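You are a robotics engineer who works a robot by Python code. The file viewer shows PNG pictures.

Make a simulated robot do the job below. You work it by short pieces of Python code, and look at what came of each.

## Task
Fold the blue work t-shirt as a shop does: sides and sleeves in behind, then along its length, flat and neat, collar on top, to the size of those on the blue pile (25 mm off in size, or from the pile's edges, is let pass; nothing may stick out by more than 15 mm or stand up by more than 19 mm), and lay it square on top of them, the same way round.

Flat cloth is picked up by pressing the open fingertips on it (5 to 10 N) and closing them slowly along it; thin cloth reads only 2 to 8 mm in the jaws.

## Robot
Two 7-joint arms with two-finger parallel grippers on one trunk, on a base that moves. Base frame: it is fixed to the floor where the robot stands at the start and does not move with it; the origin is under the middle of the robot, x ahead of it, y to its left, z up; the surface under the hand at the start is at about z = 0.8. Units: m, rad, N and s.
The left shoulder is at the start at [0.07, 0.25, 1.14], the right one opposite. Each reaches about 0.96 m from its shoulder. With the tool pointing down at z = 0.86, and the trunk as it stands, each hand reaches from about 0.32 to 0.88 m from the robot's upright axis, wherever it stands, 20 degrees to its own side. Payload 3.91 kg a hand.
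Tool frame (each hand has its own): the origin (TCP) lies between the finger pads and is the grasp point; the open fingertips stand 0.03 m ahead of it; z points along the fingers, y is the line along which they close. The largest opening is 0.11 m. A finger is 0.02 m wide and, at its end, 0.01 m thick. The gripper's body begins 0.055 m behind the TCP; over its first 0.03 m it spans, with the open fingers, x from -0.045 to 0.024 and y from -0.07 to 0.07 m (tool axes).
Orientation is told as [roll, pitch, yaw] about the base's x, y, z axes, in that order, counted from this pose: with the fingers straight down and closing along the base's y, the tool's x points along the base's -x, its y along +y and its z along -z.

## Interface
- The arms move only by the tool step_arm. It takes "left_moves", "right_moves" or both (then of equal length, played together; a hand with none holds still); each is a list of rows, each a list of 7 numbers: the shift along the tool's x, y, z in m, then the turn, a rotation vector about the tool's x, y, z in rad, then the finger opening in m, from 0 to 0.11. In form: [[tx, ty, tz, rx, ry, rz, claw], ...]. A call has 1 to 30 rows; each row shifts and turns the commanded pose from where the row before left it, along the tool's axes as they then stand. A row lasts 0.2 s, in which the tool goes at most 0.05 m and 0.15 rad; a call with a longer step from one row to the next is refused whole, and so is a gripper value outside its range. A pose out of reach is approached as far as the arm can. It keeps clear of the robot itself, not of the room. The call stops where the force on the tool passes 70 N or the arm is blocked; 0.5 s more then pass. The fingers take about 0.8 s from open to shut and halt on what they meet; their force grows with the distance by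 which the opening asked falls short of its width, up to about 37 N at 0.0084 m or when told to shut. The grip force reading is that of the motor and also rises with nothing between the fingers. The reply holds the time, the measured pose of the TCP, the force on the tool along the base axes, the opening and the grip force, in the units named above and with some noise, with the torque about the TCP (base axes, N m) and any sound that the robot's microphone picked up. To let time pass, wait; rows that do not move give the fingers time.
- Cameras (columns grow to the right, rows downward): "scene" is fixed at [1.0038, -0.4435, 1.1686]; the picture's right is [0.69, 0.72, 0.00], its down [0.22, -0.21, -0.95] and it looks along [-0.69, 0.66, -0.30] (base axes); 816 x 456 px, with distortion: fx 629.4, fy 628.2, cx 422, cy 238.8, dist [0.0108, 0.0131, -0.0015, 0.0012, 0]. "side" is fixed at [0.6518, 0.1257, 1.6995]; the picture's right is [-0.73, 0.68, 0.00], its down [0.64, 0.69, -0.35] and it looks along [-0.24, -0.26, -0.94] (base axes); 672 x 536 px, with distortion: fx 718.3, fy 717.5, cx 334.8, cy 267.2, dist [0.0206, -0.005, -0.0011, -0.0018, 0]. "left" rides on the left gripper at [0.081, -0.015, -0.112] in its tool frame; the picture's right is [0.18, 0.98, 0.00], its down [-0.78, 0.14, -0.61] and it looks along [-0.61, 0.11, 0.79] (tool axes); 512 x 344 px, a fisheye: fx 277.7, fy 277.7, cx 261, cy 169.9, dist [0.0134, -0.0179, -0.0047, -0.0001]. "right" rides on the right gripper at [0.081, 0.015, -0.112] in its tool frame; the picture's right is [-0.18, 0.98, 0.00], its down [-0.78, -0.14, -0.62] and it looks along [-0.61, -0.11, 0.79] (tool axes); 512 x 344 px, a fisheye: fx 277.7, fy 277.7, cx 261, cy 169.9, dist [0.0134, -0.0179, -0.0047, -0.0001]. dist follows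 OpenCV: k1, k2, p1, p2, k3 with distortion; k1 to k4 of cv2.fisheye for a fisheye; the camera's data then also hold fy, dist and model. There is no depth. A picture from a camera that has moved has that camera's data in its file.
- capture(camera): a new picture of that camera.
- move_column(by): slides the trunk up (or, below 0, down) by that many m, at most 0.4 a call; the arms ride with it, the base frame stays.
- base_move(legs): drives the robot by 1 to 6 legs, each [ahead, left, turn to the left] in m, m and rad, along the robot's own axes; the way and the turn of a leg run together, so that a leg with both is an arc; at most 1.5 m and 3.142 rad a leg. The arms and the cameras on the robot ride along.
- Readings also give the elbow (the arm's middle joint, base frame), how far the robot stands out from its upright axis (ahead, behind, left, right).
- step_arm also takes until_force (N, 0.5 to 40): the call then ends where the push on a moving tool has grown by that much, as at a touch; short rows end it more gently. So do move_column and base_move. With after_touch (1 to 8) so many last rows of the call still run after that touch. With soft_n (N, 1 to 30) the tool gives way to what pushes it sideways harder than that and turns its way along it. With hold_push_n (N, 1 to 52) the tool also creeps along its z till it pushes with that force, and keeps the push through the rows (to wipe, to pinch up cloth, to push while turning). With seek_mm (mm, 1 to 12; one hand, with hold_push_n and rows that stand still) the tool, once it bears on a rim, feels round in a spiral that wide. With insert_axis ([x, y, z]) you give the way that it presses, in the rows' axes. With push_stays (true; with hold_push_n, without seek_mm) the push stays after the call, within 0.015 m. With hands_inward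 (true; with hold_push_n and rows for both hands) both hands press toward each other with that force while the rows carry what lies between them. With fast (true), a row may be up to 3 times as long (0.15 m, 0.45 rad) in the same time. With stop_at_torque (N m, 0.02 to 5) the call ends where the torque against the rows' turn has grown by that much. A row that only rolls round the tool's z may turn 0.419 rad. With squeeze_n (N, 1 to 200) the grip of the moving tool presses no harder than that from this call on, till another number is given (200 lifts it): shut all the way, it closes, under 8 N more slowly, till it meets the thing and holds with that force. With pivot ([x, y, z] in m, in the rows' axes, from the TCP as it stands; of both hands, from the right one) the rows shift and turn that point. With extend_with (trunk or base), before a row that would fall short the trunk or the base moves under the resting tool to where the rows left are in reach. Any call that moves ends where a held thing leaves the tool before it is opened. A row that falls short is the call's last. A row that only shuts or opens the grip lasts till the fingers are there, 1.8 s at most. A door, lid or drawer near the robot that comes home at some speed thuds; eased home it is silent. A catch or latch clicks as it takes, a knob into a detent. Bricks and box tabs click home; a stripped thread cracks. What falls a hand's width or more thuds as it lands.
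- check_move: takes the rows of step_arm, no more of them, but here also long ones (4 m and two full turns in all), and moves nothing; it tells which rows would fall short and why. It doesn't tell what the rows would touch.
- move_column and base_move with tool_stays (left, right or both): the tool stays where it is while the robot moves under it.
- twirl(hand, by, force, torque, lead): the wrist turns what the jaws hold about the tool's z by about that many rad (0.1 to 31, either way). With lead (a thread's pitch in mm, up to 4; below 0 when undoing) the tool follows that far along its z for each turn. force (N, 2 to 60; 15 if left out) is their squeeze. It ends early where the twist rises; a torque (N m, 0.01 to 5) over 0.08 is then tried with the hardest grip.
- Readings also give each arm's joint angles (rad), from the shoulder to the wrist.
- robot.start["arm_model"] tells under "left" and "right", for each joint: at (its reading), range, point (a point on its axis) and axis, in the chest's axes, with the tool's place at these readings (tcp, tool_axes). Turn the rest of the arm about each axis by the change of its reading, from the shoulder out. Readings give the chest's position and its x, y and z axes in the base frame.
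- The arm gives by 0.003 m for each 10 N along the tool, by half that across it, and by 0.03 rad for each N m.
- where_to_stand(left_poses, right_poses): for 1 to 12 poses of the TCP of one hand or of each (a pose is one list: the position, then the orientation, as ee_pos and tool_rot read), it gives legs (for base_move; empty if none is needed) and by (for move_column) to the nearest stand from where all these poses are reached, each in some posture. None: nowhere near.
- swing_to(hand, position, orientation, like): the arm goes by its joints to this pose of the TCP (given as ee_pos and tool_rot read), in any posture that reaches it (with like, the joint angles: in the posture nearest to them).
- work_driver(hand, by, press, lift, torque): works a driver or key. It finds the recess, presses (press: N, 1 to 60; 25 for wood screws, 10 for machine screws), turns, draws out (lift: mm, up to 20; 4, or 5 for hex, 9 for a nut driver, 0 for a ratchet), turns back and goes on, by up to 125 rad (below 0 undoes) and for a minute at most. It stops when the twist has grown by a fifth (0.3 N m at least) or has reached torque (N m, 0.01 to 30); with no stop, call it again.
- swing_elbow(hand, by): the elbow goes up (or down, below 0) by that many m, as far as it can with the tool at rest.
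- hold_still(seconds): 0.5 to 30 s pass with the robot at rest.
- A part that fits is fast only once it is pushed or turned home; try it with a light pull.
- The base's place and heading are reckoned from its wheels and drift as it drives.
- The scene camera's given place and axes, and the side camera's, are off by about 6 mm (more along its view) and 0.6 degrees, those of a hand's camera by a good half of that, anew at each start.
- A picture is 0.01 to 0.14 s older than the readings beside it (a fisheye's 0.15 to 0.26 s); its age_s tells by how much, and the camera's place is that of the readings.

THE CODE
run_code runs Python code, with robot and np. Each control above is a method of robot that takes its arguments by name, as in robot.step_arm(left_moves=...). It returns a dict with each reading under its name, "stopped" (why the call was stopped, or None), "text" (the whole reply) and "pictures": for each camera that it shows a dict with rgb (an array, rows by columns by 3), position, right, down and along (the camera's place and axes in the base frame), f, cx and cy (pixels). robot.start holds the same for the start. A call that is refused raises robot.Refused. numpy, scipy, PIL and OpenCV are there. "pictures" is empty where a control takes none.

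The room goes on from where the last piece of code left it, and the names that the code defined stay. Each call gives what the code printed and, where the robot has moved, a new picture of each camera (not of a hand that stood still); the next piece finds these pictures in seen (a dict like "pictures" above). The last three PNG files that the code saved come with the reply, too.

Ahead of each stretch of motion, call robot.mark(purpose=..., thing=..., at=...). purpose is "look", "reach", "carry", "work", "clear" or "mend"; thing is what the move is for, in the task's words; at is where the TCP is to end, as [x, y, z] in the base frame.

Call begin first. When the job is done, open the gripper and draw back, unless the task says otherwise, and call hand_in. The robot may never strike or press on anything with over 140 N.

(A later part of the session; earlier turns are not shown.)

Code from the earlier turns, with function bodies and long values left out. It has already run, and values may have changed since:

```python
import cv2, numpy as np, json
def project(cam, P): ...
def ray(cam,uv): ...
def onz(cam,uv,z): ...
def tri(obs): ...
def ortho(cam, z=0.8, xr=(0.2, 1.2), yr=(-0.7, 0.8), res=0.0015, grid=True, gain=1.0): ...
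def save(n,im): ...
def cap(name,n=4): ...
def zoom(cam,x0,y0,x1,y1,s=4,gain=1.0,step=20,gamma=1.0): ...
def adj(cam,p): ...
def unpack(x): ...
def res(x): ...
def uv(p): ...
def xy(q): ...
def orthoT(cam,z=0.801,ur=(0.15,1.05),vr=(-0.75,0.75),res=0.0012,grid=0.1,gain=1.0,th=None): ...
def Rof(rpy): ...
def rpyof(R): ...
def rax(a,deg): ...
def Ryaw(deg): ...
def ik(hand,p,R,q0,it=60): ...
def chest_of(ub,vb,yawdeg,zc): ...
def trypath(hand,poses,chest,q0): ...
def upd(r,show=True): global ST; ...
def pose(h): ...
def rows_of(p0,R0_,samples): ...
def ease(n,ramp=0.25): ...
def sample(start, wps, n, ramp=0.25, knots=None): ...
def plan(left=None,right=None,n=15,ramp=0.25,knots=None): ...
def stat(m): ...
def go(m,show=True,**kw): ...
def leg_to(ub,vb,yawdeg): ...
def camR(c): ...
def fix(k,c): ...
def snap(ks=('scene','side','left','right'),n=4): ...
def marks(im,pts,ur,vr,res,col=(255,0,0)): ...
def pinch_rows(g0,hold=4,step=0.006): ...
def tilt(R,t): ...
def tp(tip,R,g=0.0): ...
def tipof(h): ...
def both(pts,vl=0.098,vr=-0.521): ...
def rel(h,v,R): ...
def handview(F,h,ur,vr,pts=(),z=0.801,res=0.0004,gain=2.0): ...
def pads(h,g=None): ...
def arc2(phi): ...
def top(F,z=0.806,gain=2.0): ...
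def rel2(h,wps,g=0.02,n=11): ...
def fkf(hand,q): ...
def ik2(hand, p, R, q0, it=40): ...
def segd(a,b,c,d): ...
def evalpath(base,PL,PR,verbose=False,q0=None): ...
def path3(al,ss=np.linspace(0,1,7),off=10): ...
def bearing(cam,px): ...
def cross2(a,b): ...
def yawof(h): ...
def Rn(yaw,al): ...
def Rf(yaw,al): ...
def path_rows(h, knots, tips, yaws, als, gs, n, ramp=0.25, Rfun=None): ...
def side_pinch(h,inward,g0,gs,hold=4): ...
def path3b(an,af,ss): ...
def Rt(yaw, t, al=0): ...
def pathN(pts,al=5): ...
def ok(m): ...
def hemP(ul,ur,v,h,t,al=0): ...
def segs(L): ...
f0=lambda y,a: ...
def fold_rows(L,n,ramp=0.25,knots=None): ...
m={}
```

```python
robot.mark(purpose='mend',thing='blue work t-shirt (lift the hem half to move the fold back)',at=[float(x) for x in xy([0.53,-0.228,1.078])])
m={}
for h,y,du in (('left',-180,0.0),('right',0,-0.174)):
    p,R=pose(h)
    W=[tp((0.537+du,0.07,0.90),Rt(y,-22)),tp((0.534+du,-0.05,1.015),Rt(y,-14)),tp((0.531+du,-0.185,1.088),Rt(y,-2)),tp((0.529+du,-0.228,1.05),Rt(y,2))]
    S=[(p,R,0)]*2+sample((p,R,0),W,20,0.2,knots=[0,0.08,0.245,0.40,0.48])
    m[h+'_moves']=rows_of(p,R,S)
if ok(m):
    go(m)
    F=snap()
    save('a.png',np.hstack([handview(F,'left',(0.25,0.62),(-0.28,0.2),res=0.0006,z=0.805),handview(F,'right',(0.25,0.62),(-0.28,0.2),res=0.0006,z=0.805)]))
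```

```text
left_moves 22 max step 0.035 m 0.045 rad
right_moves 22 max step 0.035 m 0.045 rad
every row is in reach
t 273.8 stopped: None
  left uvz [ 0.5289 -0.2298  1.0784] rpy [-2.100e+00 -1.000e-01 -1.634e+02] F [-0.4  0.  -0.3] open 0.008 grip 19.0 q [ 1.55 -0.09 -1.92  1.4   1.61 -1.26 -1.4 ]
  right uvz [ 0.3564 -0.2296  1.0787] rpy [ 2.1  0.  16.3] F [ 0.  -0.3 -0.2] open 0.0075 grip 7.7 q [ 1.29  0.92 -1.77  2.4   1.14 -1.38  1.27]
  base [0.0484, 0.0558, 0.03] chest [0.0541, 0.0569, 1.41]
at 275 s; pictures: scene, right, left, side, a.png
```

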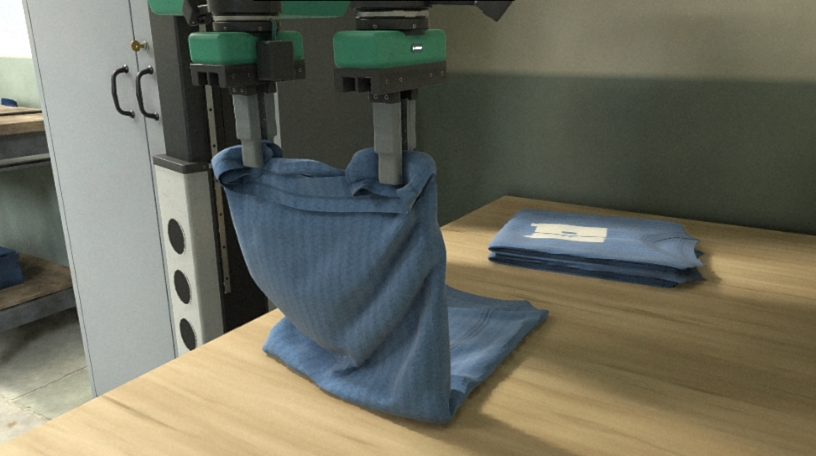

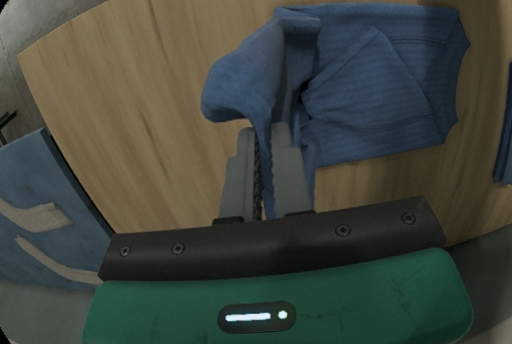

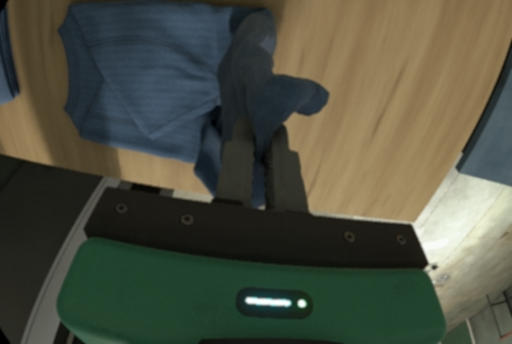

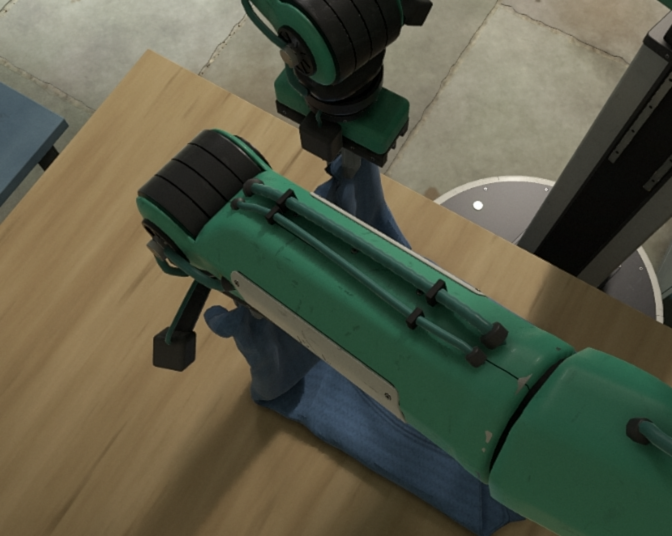

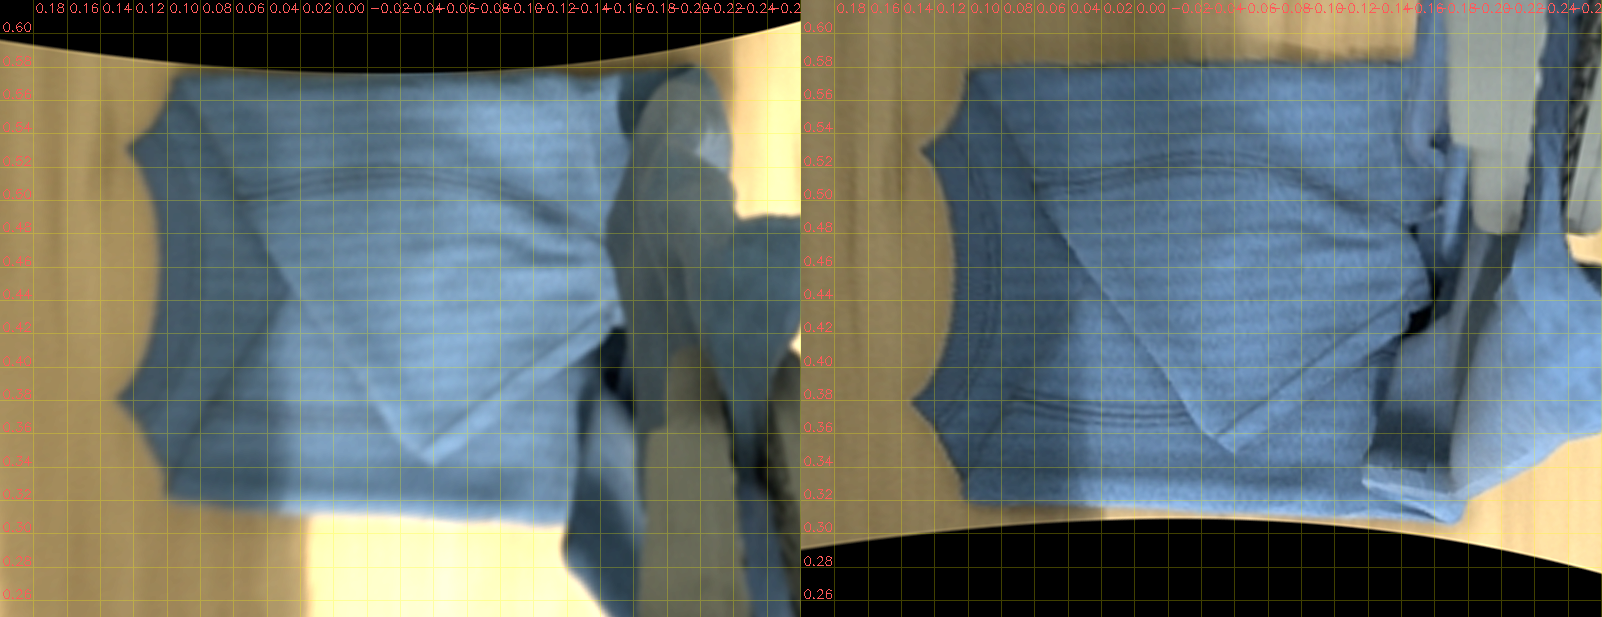

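```python
robot.mark(purpose='mend',thing='blue work t-shirt (open the old fold)',at=[float(x) for x in xy([0.528,-0.34,1.078])])
m=plan(left=[tp((0.528,-0.28,1.066),Rt(-180,3)),tp((0.527,-0.337,1.047),Rt(-180,4))],right=[tp((0.354,-0.285,1.072),Rt(0,5)),tp((0.353,-0.347,1.054),Rt(0,8))],n=8)
if ok(m):
    go(m)
    F=snap()
    save('a.png',np.hstack([zoom(F['left'],0,0,400,230,2,2.2,0),zoom(F['right'],130,0,512,230,2,2.0,0)]))
```

```text
left_moves 8 max step 0.019 m 0.006 rad
right_moves 8 max step 0.021 m 0.017 rad
every row is in reach
t 276.6 stopped: None
  left uvz [ 0.5263 -0.3392  1.0762] rpy [-4.300e+00  1.000e-01 -1.634e+02] F [-0.5  0.3 -0.4] open 0.008 grip 18.5 q [ 1.47 -0.4  -1.89  0.89  1.67 -1.37 -1.58]
  right uvz [ 0.3534 -0.3516  1.0837] rpy [ 8.  -0.1 16.9] F [ 0.1 -0.  -0.3] open 0.0075 grip 7.9 q [ 1.3   1.3  -1.72  2.31  1.34 -1.22  0.76]
  base [0.0484, 0.0558, 0.03] chest [0.053, 0.0556, 1.4084]
at 277 s; pictures: scene, right, left, side, a.png
```

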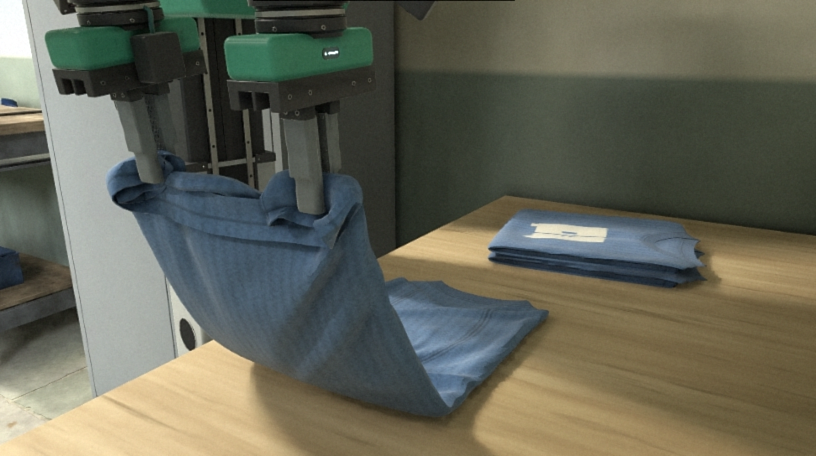

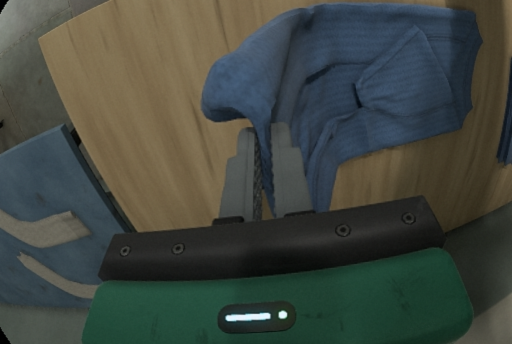

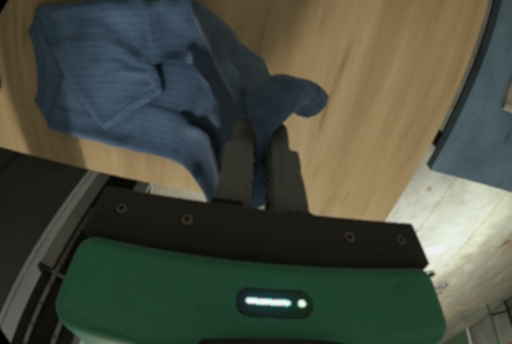

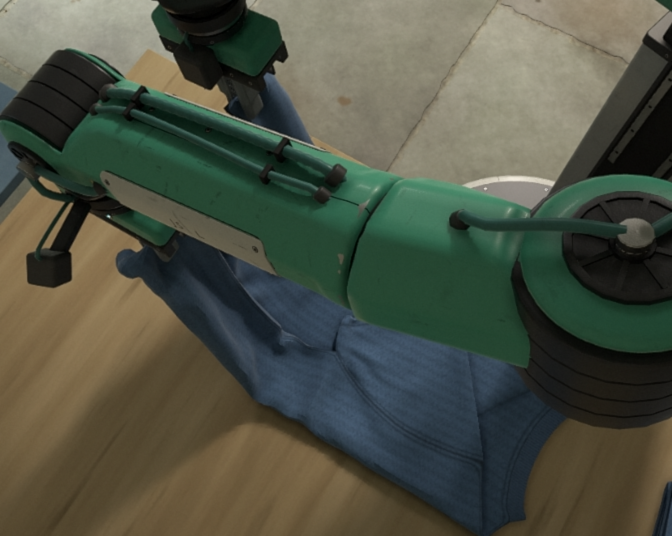

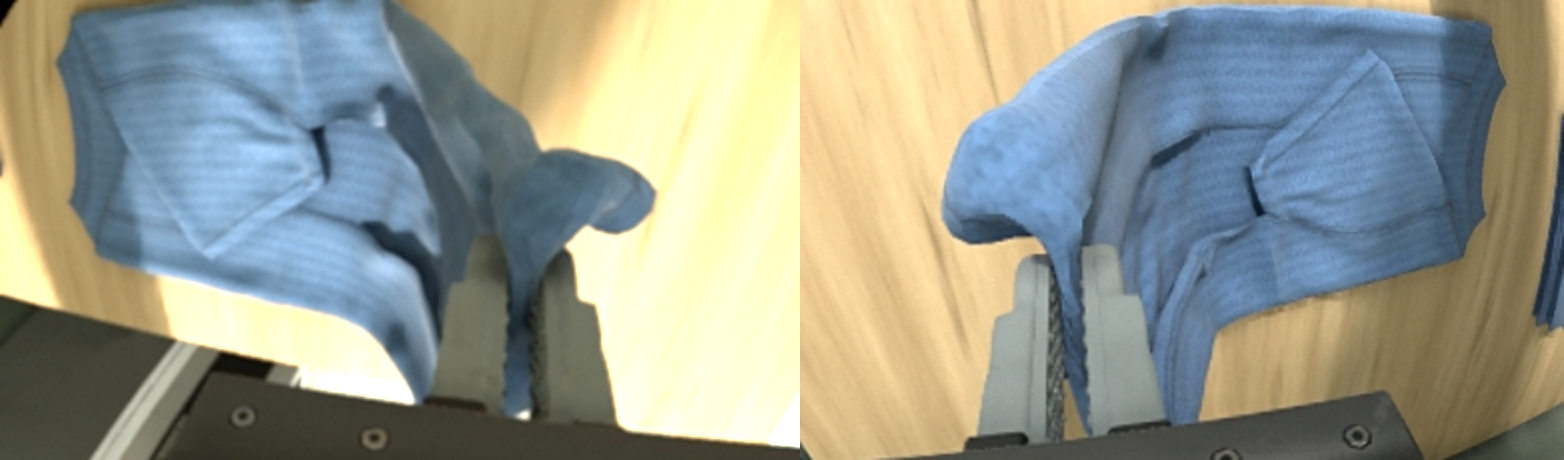

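```python
robot.mark(purpose='work',thing='blue work t-shirt (lay the hem half on the collar half)',at=[float(x) for x in xy([0.537,0.03,0.87])])
m=fold_rows([(0.528,0.354,-0.29,1.038,2),(0.530,0.356,-0.22,1.04,-2),(0.532,0.358,-0.125,0.977,-12),(0.535,0.361,-0.04,0.905,-24),(0.537,0.363,0.014,0.843,-32)],21,0.2)
if ok(m):
    go(m)
    F=snap()
    save('a.png',top(F,z=0.815)); save('c.png',zoom(F['scene'],200,200,600,456,3,1.5,20))
```

```text
left_moves 21 max step 0.028 m 0.049 rad
right_moves 21 max step 0.028 m 0.049 rad
every row is in reach
t 282.6 stopped: None
  left uvz [0.5383 0.0291 0.8676] rpy [  31.8    0.  -163.7] F [0.  0.1 0. ] open 0.008 grip 18.4 q [ 1.16  0.65 -2.12  1.74  0.87 -0.35 -1.39]
  right uvz [0.3636 0.0298 0.8685] rpy [-32.    0.2  16.3] F [ 0.7 -0.2  0.1] open 0.0075 grip 7.8 q [ 0.9  -0.16 -2.04  1.5   0.96 -1.81  1.67]
  base [0.0484, 0.0558, 0.03] chest [0.0531, 0.0604, 1.4082]
at 283 s; pictures: scene, right, left, side, a.png, c.png
```

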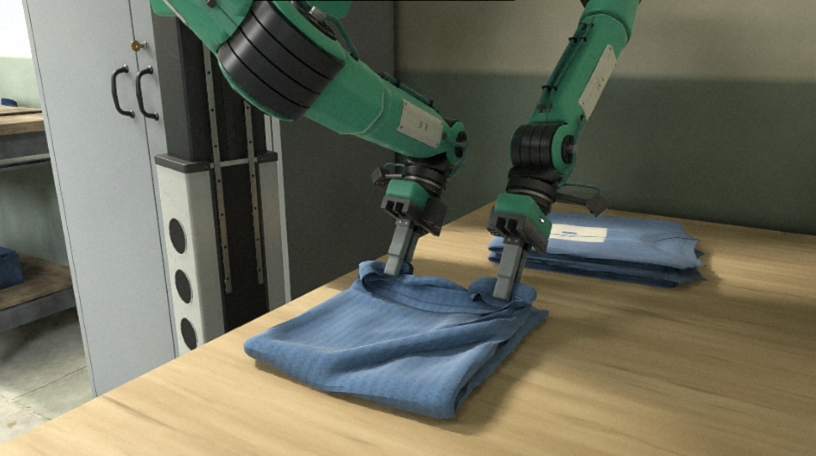

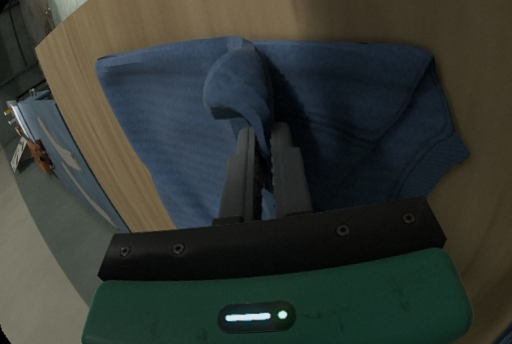

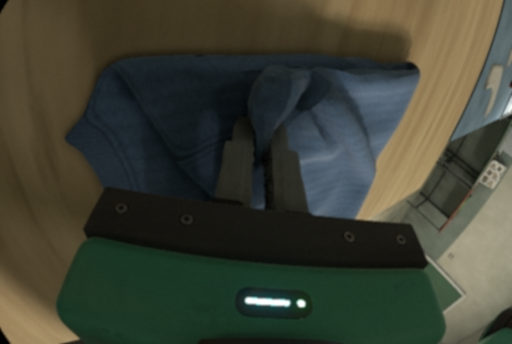

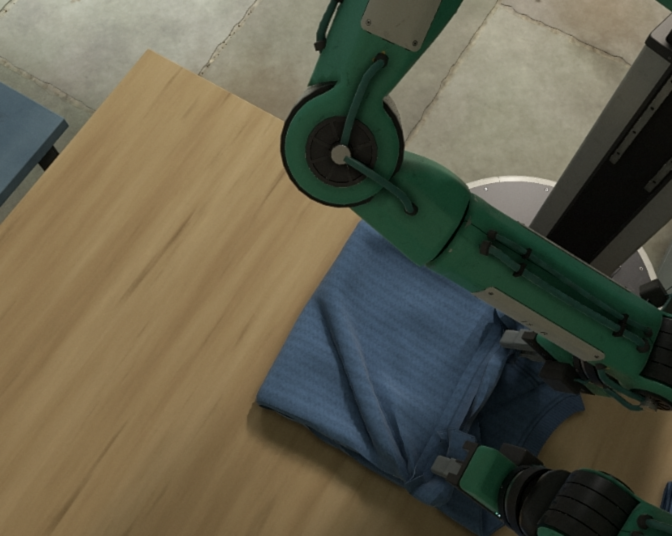

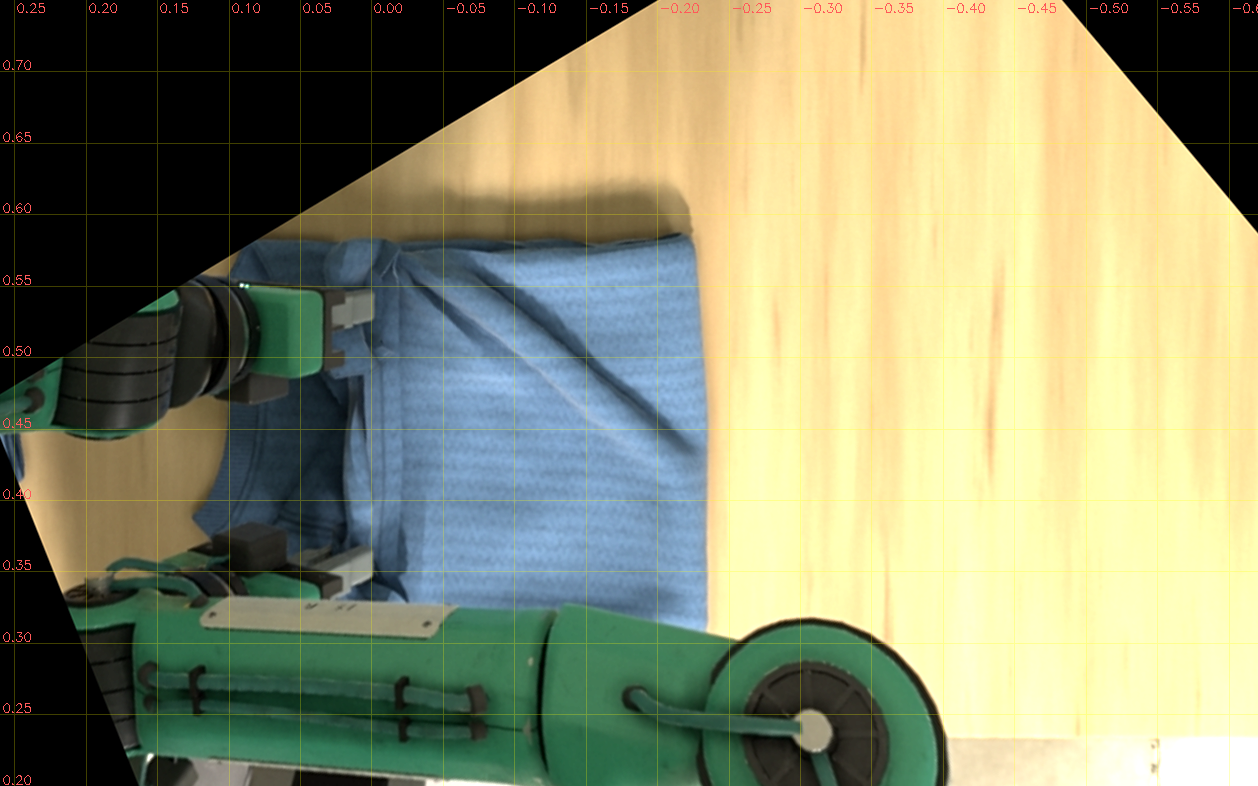

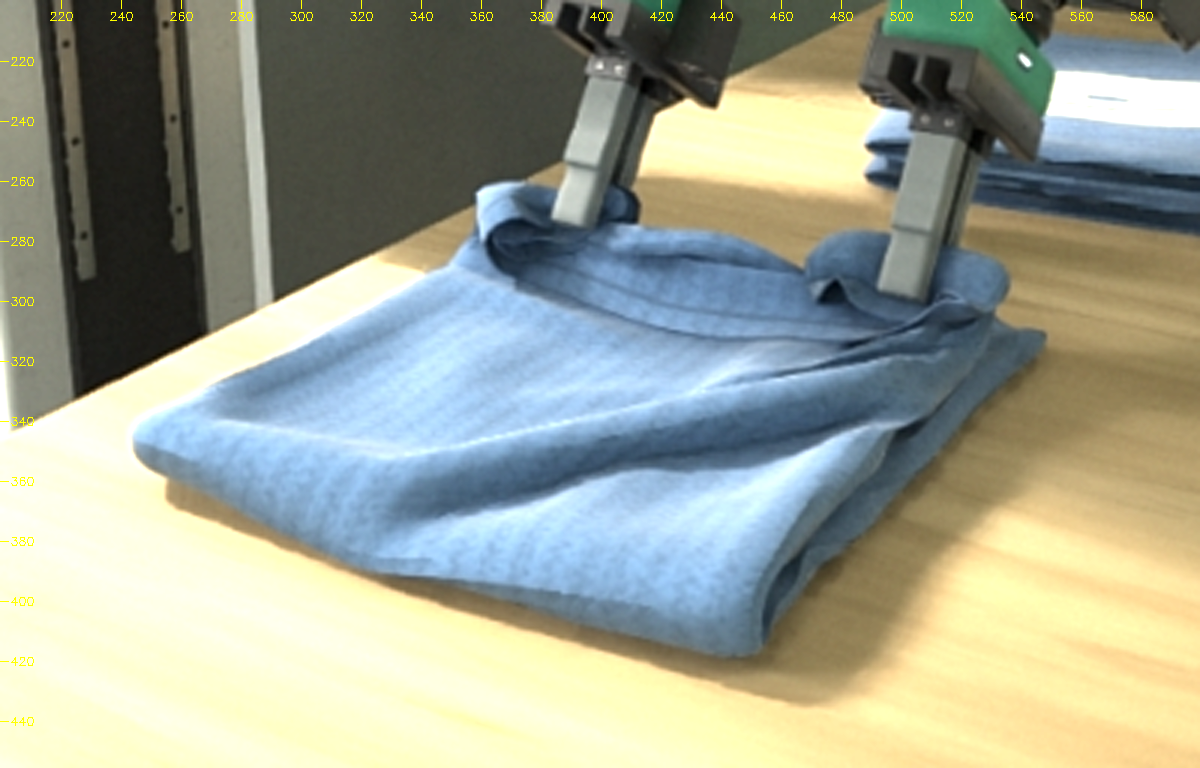

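```python
robot.mark(purpose='clear',thing='blue work t-shirt (let go of the hem)',at=[float(x) for x in xy([0.538,0.035,0.87])])
m={}
for h,y,u0,v0 in (('left',-180,0.538,0.028),('right',0,0.364,0.030)):
    p,R=pose(h); A_=tp((u0,v0,0.832),Rt(y,-32),0)
    S=sample((p,R,0),[A_],3,0)
    S+=[tp((u0,v0+0.001,0.833),Rt(y,-28),0.022),tp((u0,v0+0.003,0.835),Rt(y,-21),0.04),tp((u0,v0+0.005,0.837),Rt(y,-14),0.06),tp((u0,v0+0.006,0.839),Rt(y,-7),0.08),tp((u0,v0+0.006,0.84),Rt(y,-2),0.10),tp((u0,v0+0.006,0.84),Rt(y,0),0.10)]
    m[h+'_moves']=rows_of(p,R,S)
if ok(m):
    go(m)
    F=snap()
    save('a.png',top(F,z=0.82)); save('c.png',zoom(F['scene'],300,200,600,400,4,1.5,20))
    save('b.png',np.hstack([zoom(F['left'],100,0,440,230,2.5,2.2,0),zoom(F['right'],100,0,440,230,2.5,2.2,0)]))
```

```text
left_moves 9 max step 0.006 m 0.122 rad
right_moves 9 max step 0.007 m 0.122 rad
every row is in reach
t 285.2 stopped: None
  left uvz [0.5385 0.0339 0.8704] rpy [   0.4    0.  -163.6] F [-0.5  0.3  0.1] open 0.1 grip 0.0 q [ 1.3   0.42 -2.2   1.7   1.13 -0.9  -1.36]
  right uvz [0.364  0.0363 0.8707] rpy [ 0.   0.1 16.5] F [ 0.  -0.3 -0.5] open 0.0995 grip 0.0 q [ 0.92  0.11 -1.95  1.77  0.82 -1.34  1.62]
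  base [0.0483, 0.0558, 0.03] chest [0.0535, 0.0597, 1.408]
at 286 s; pictures: scene, right, left, side, a.png, c.png, b.png
```

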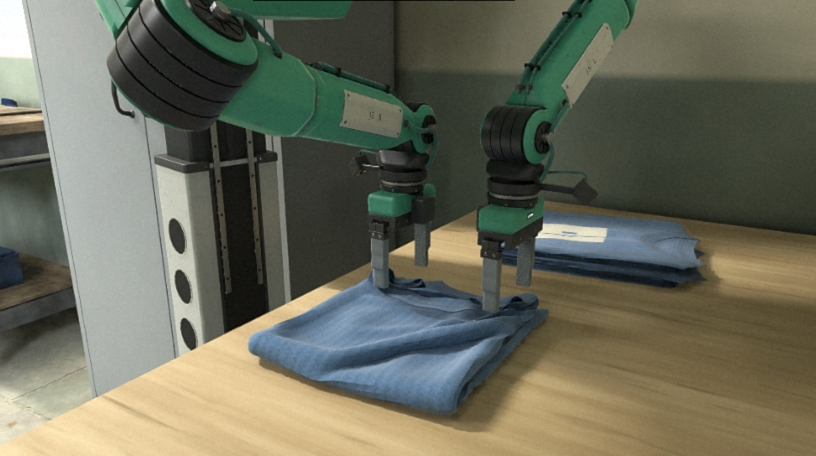

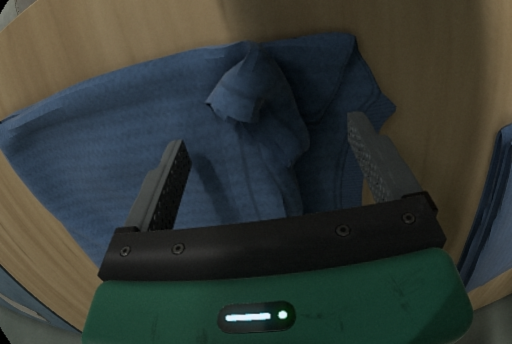

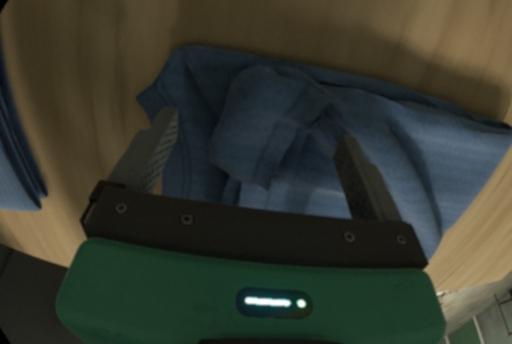

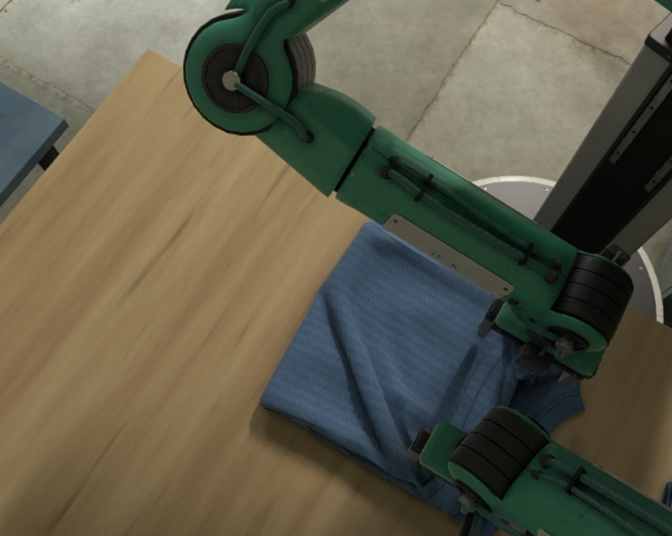

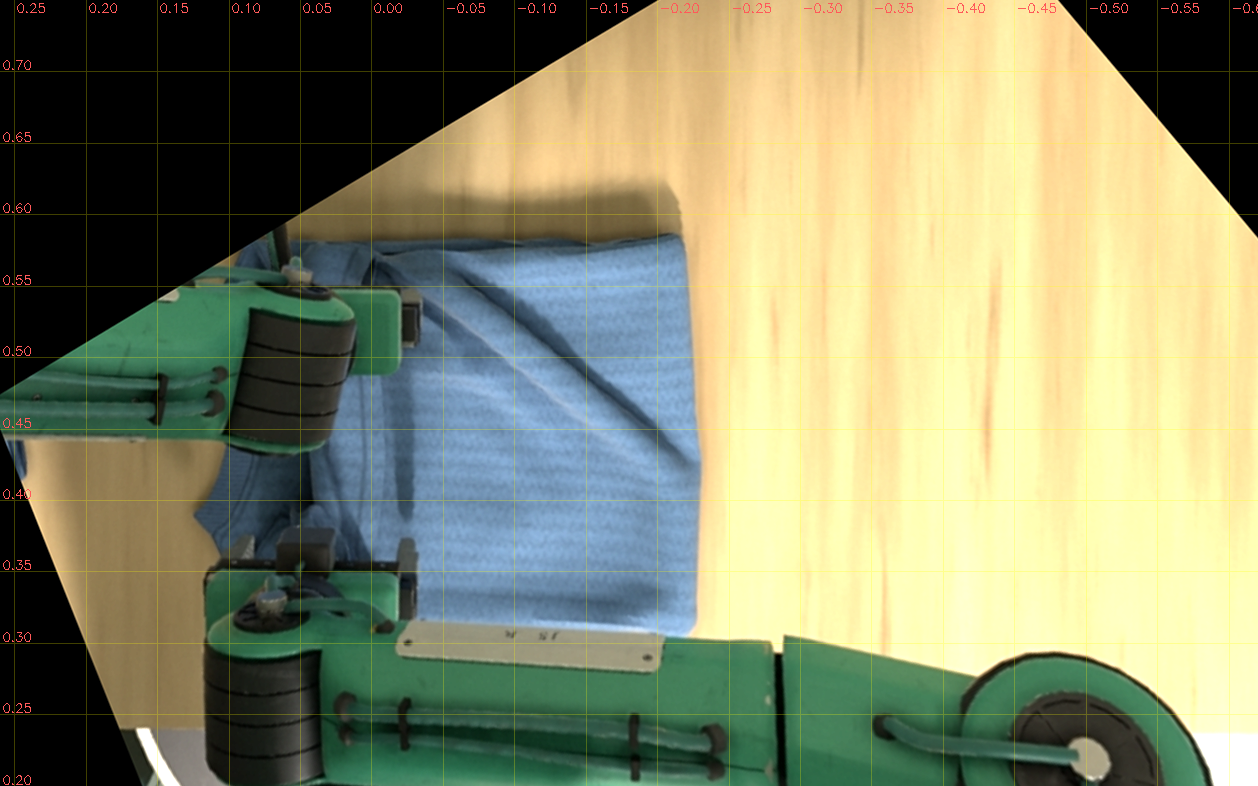

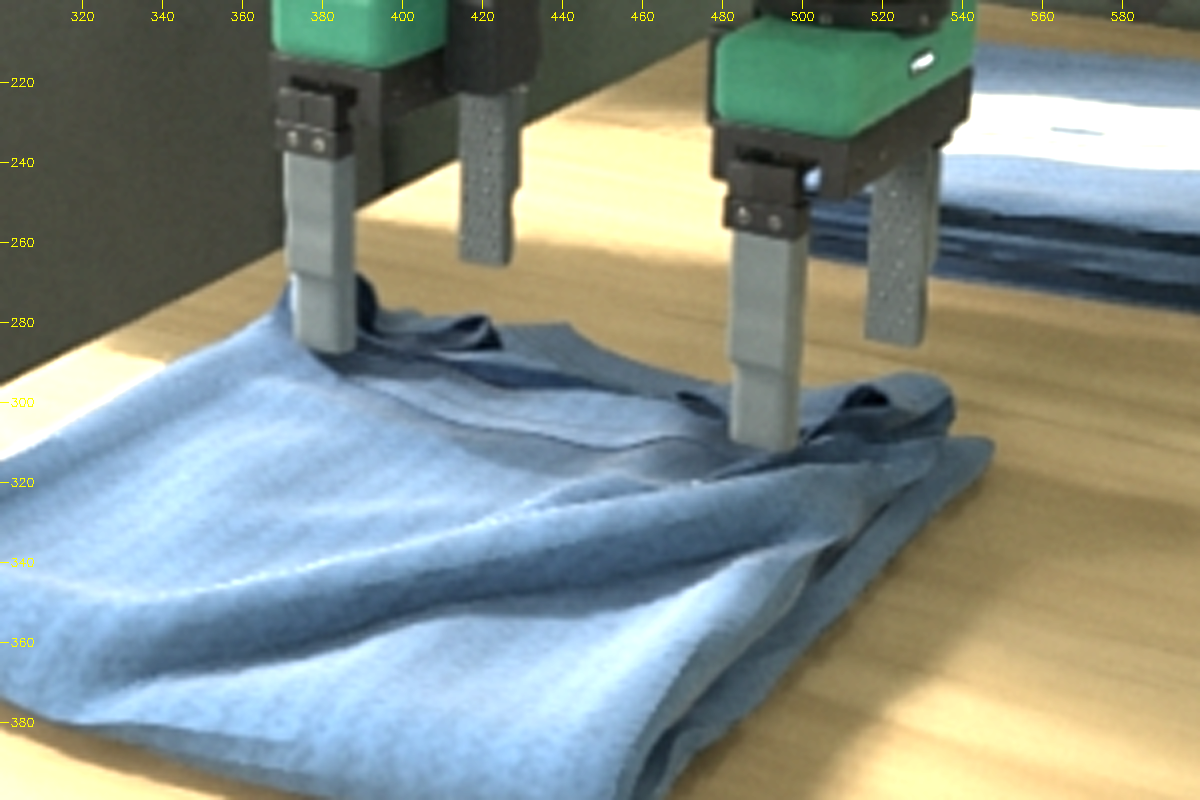

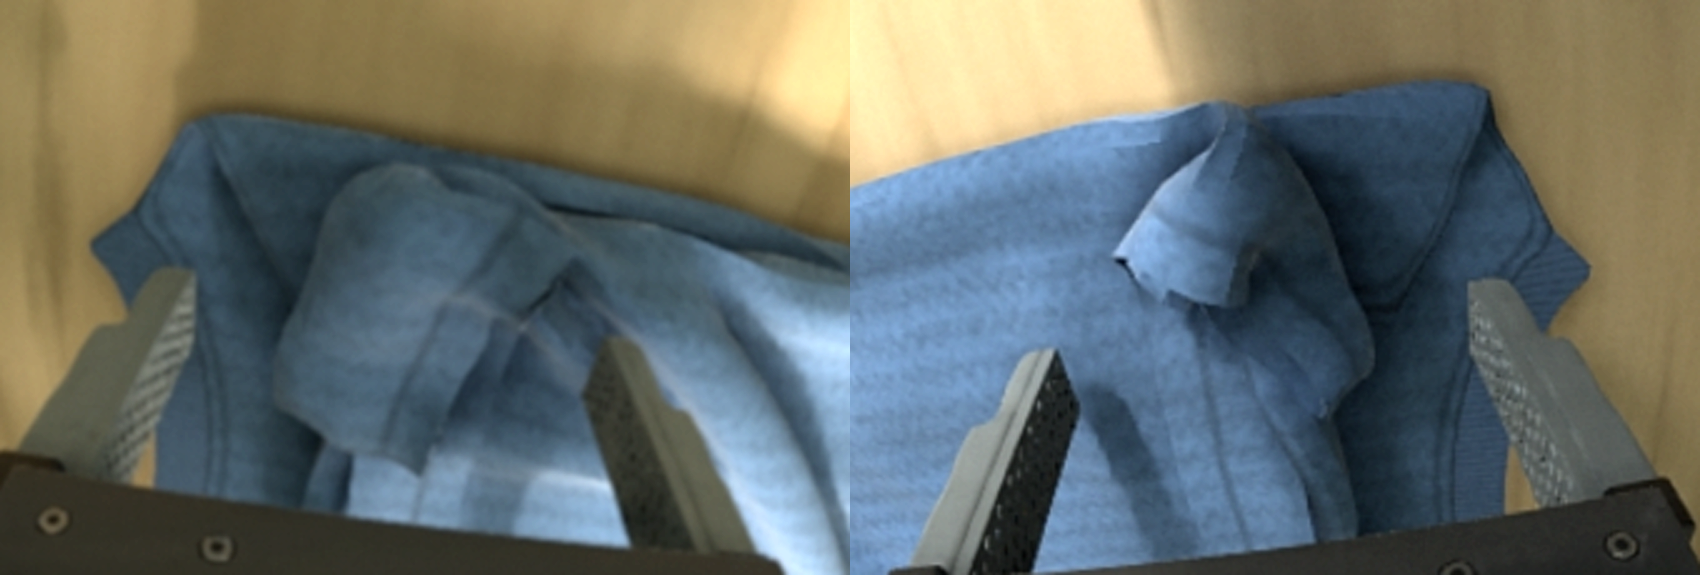

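```python
F=snap(n=8)
save('a.png',np.hstack([handview(F,'left',(0.40,0.62),(-0.08,0.14),pads('left'),res=0.0003,z=0.825,gain=2.4),handview(F,'right',(0.27,0.49),(-0.08,0.14),pads('right'),res=0.0003,z=0.825,gain=2.4)]))
print(tri([(F['scene'],(390,270)),(F['right'],(250,122))]))
```

```text
(array([0.32898165, 0.12833968, 0.84436372]), [0.0011163942455551187, 0.001116394245555004])
at 286 s; pictures: a.png
```

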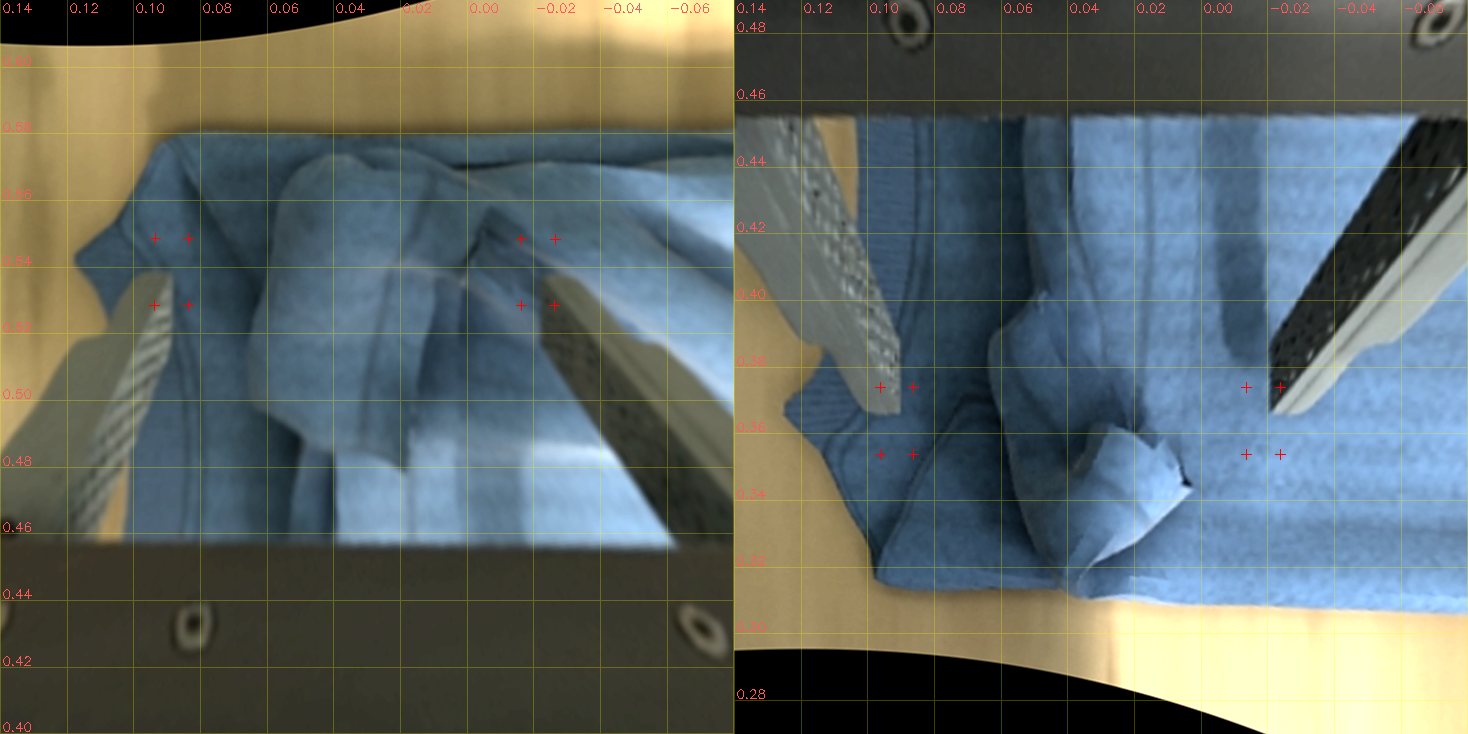

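```python
def onv(cam,px,v):
    a=uv(np.ravel(onz(cam,px,0.80))); b=uv(np.ravel(onz(cam,px,0.85))); s=(v-a[1])/(b[1]-a[1]); return a+s*(b-a)
def onu(cam,px,u):
    a=uv(np.ravel(onz(cam,px,0.80))); b=uv(np.ravel(onz(cam,px,0.85))); s=(u-a[0])/(b[0]-a[0]); return a+s*(b-a)
for px in [(400,297),(420,305),(445,311),(470,309)]: print(px,onv(F['scene'],px,0.017).round(3))
print('corner of far flap hem',tri([(F['scene'],(469,298)),(F['left'],(267,188))]))
print(uv(tri([(F['scene'],(469,298)),(F['left'],(267,188))])[0]))
print('near flap corner',uv(tri([(F['scene'],(424,286)),(F['right'],(289,165))])[0]))
save('c.png',zoom(F['scene'],360,255,560,335,7,1.5,10))
```

```text
(400, 297) [0.376 0.017 0.81 ]
(420, 305) [0.41  0.017 0.805]
(445, 311) [0.451 0.017 0.804]
(470, 309) [0.491 0.017 0.816]
corner of far flap hem (array([0.46072261, 0.15779466, 0.8310754 ]), [0.0005709947001566668, 0.0005709947001565806])
[0.48656604 0.02044435 0.8310754 ]
near flap corner [0.40119639 0.04680921 0.82327979]
at 286 s; pictures: c.png
```

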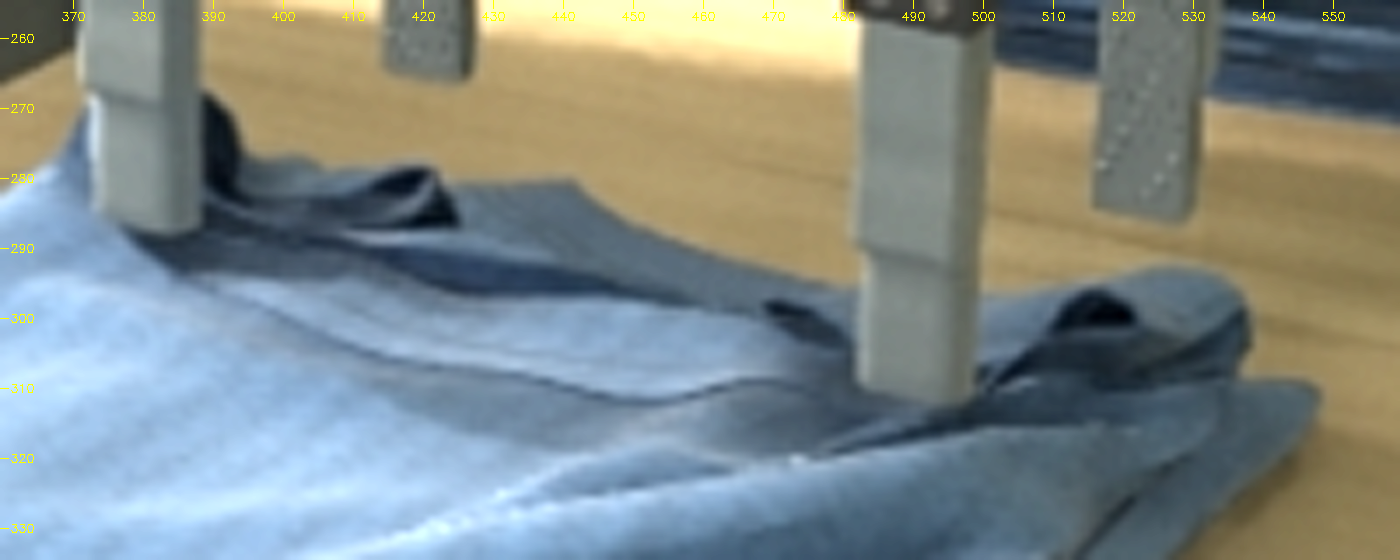

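```python
F=snap(n=16)
def stretch(im,lo=2,hi=98):
    g=im.astype(float).mean(2); a,b=np.percentile(g,[lo,hi]); return np.repeat(np.clip((g-a)/(b-a),0,1)[...,None]*255,3,2).astype(np.uint8)
A=stretch(zoom(F['right'],200,130,320,228,6,1,0)); B=stretch(zoom(F['left'],205,140,325,238,6,1,0)[:A.shape[0]],2,90)
save('a.png',np.hstack([A,B]))
save('b.png',stretch(zoom(F['side'],450,330,550,420,8,1,0),5,95))
save('c.png',stretch(zoom(F['scene'],380,280,490,330,10,1,0),5,99))
```

```text
at 286 s; pictures: a.png, b.png, c.png
```

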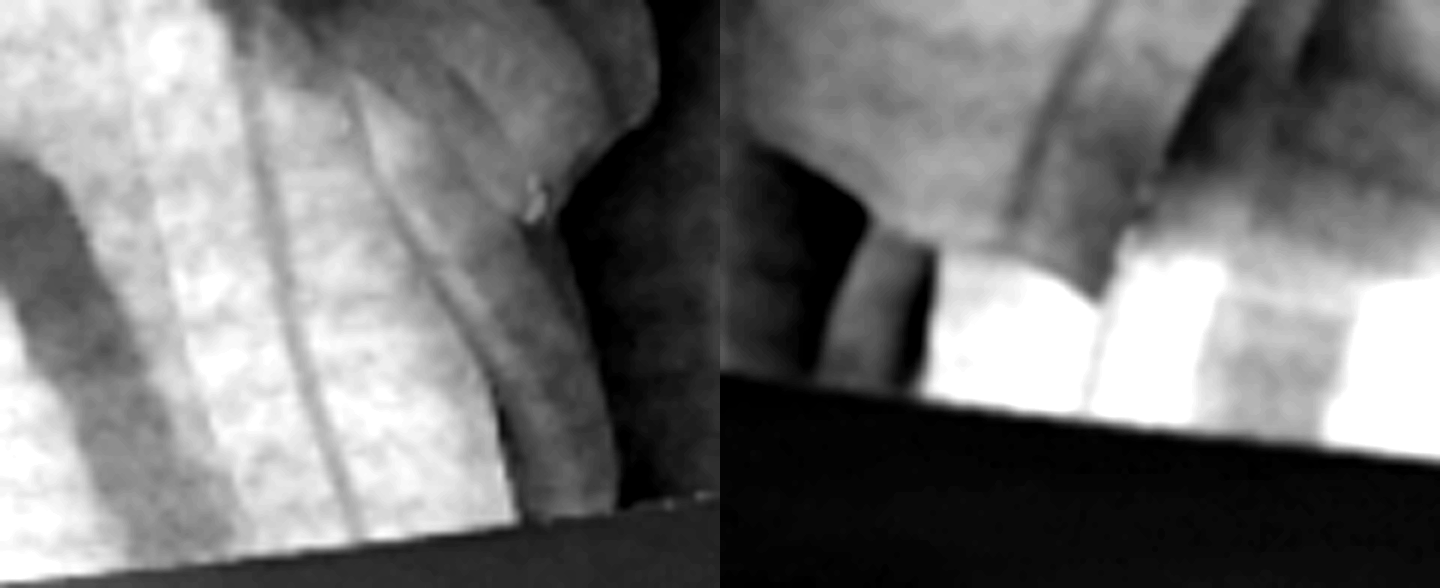

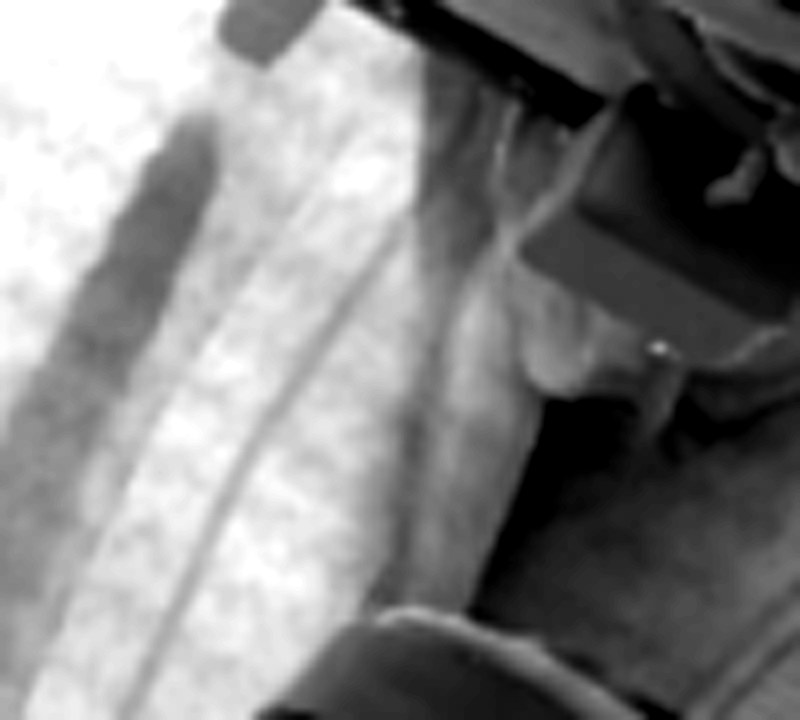

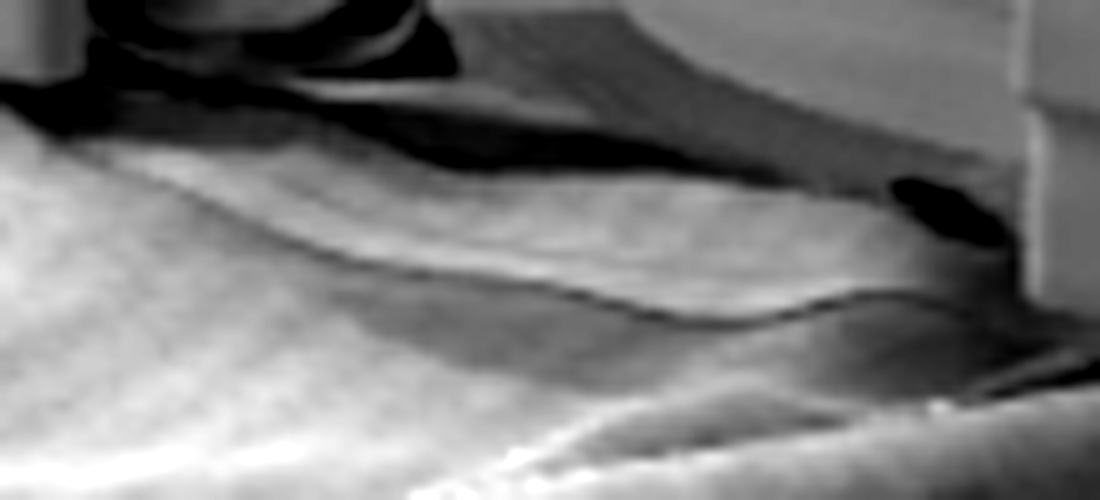

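```python
robot.mark(purpose='work',thing='blue work t-shirt (stroke the turned-back hem flat)',at=[float(x) for x in xy([0.53,0.13,0.847])])
def fing(u,vf,z,g,y):  # the -v finger's inner face at vf
    return tp((u,vf+g/2,z),Ryaw(y),g)
WL=[fing(0.53,0.012,0.84,0.10,-180),fing(0.527,0.024,0.829,0.10,-180),fing(0.527,0.030,0.818,0.10,-180),fing(0.528,0.06,0.817,0.085,-180),fing(0.53,0.105,0.816,0.055,-180)]
WR=[fing(0.350,-0.008,0.831,0.10,0),fing(0.350,0.022,0.827,0.10,0),fing(0.352,0.034,0.818,0.10,0),fing(0.353,0.062,0.817,0.085,0),fing(0.355,0.105,0.816,0.055,0)]
m=plan(left=WL,right=WR,n=18,ramp=0.15,knots=[0,0.028,0.055,0.075,0.108,0.158])
if ok(m):
    go(m)
    F=snap()
    save('a.png',np.hstack([handview(F,'left',(0.40,0.62),(-0.06,0.16),pads('left'),res=0.0003,z=0.818,gain=2.4),handview(F,'right',(0.27,0.49),(-0.06,0.16),pads('right'),res=0.0003,z=0.818,gain=2.4)]))
    save('b.png',top(F,z=0.818)); save('c.png',zoom(F['scene'],300,200,600,400,4,1.5,20))
```

```text
left_moves 18 max step 0.011 m 0.003 rad
right_moves 18 max step 0.014 m 0.001 rad
every row is in reach
t 289.6 stopped: None
  left uvz [0.5296 0.1334 0.8456] rpy [   0.2   -0.2 -163.3] F [-0.2 -0.5  0.2] open 0.056 grip 0.1 q [ 1.22  0.65 -2.19  1.78  0.99 -0.87 -1.44]
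  right uvz [0.3557 0.1323 0.846 ] rpy [-0.2 -0.1 16.5] F [ 0.2 -0.1  0.1] open 0.0568 grip 0.0 q [ 0.82 -0.12 -1.95  1.53  0.81 -1.35  1.62]
  base [0.0484, 0.0558, 0.03] chest [0.0528, 0.0608, 1.4083]
at 290 s; pictures: scene, right, left, side, a.png, b.png, c.png
```

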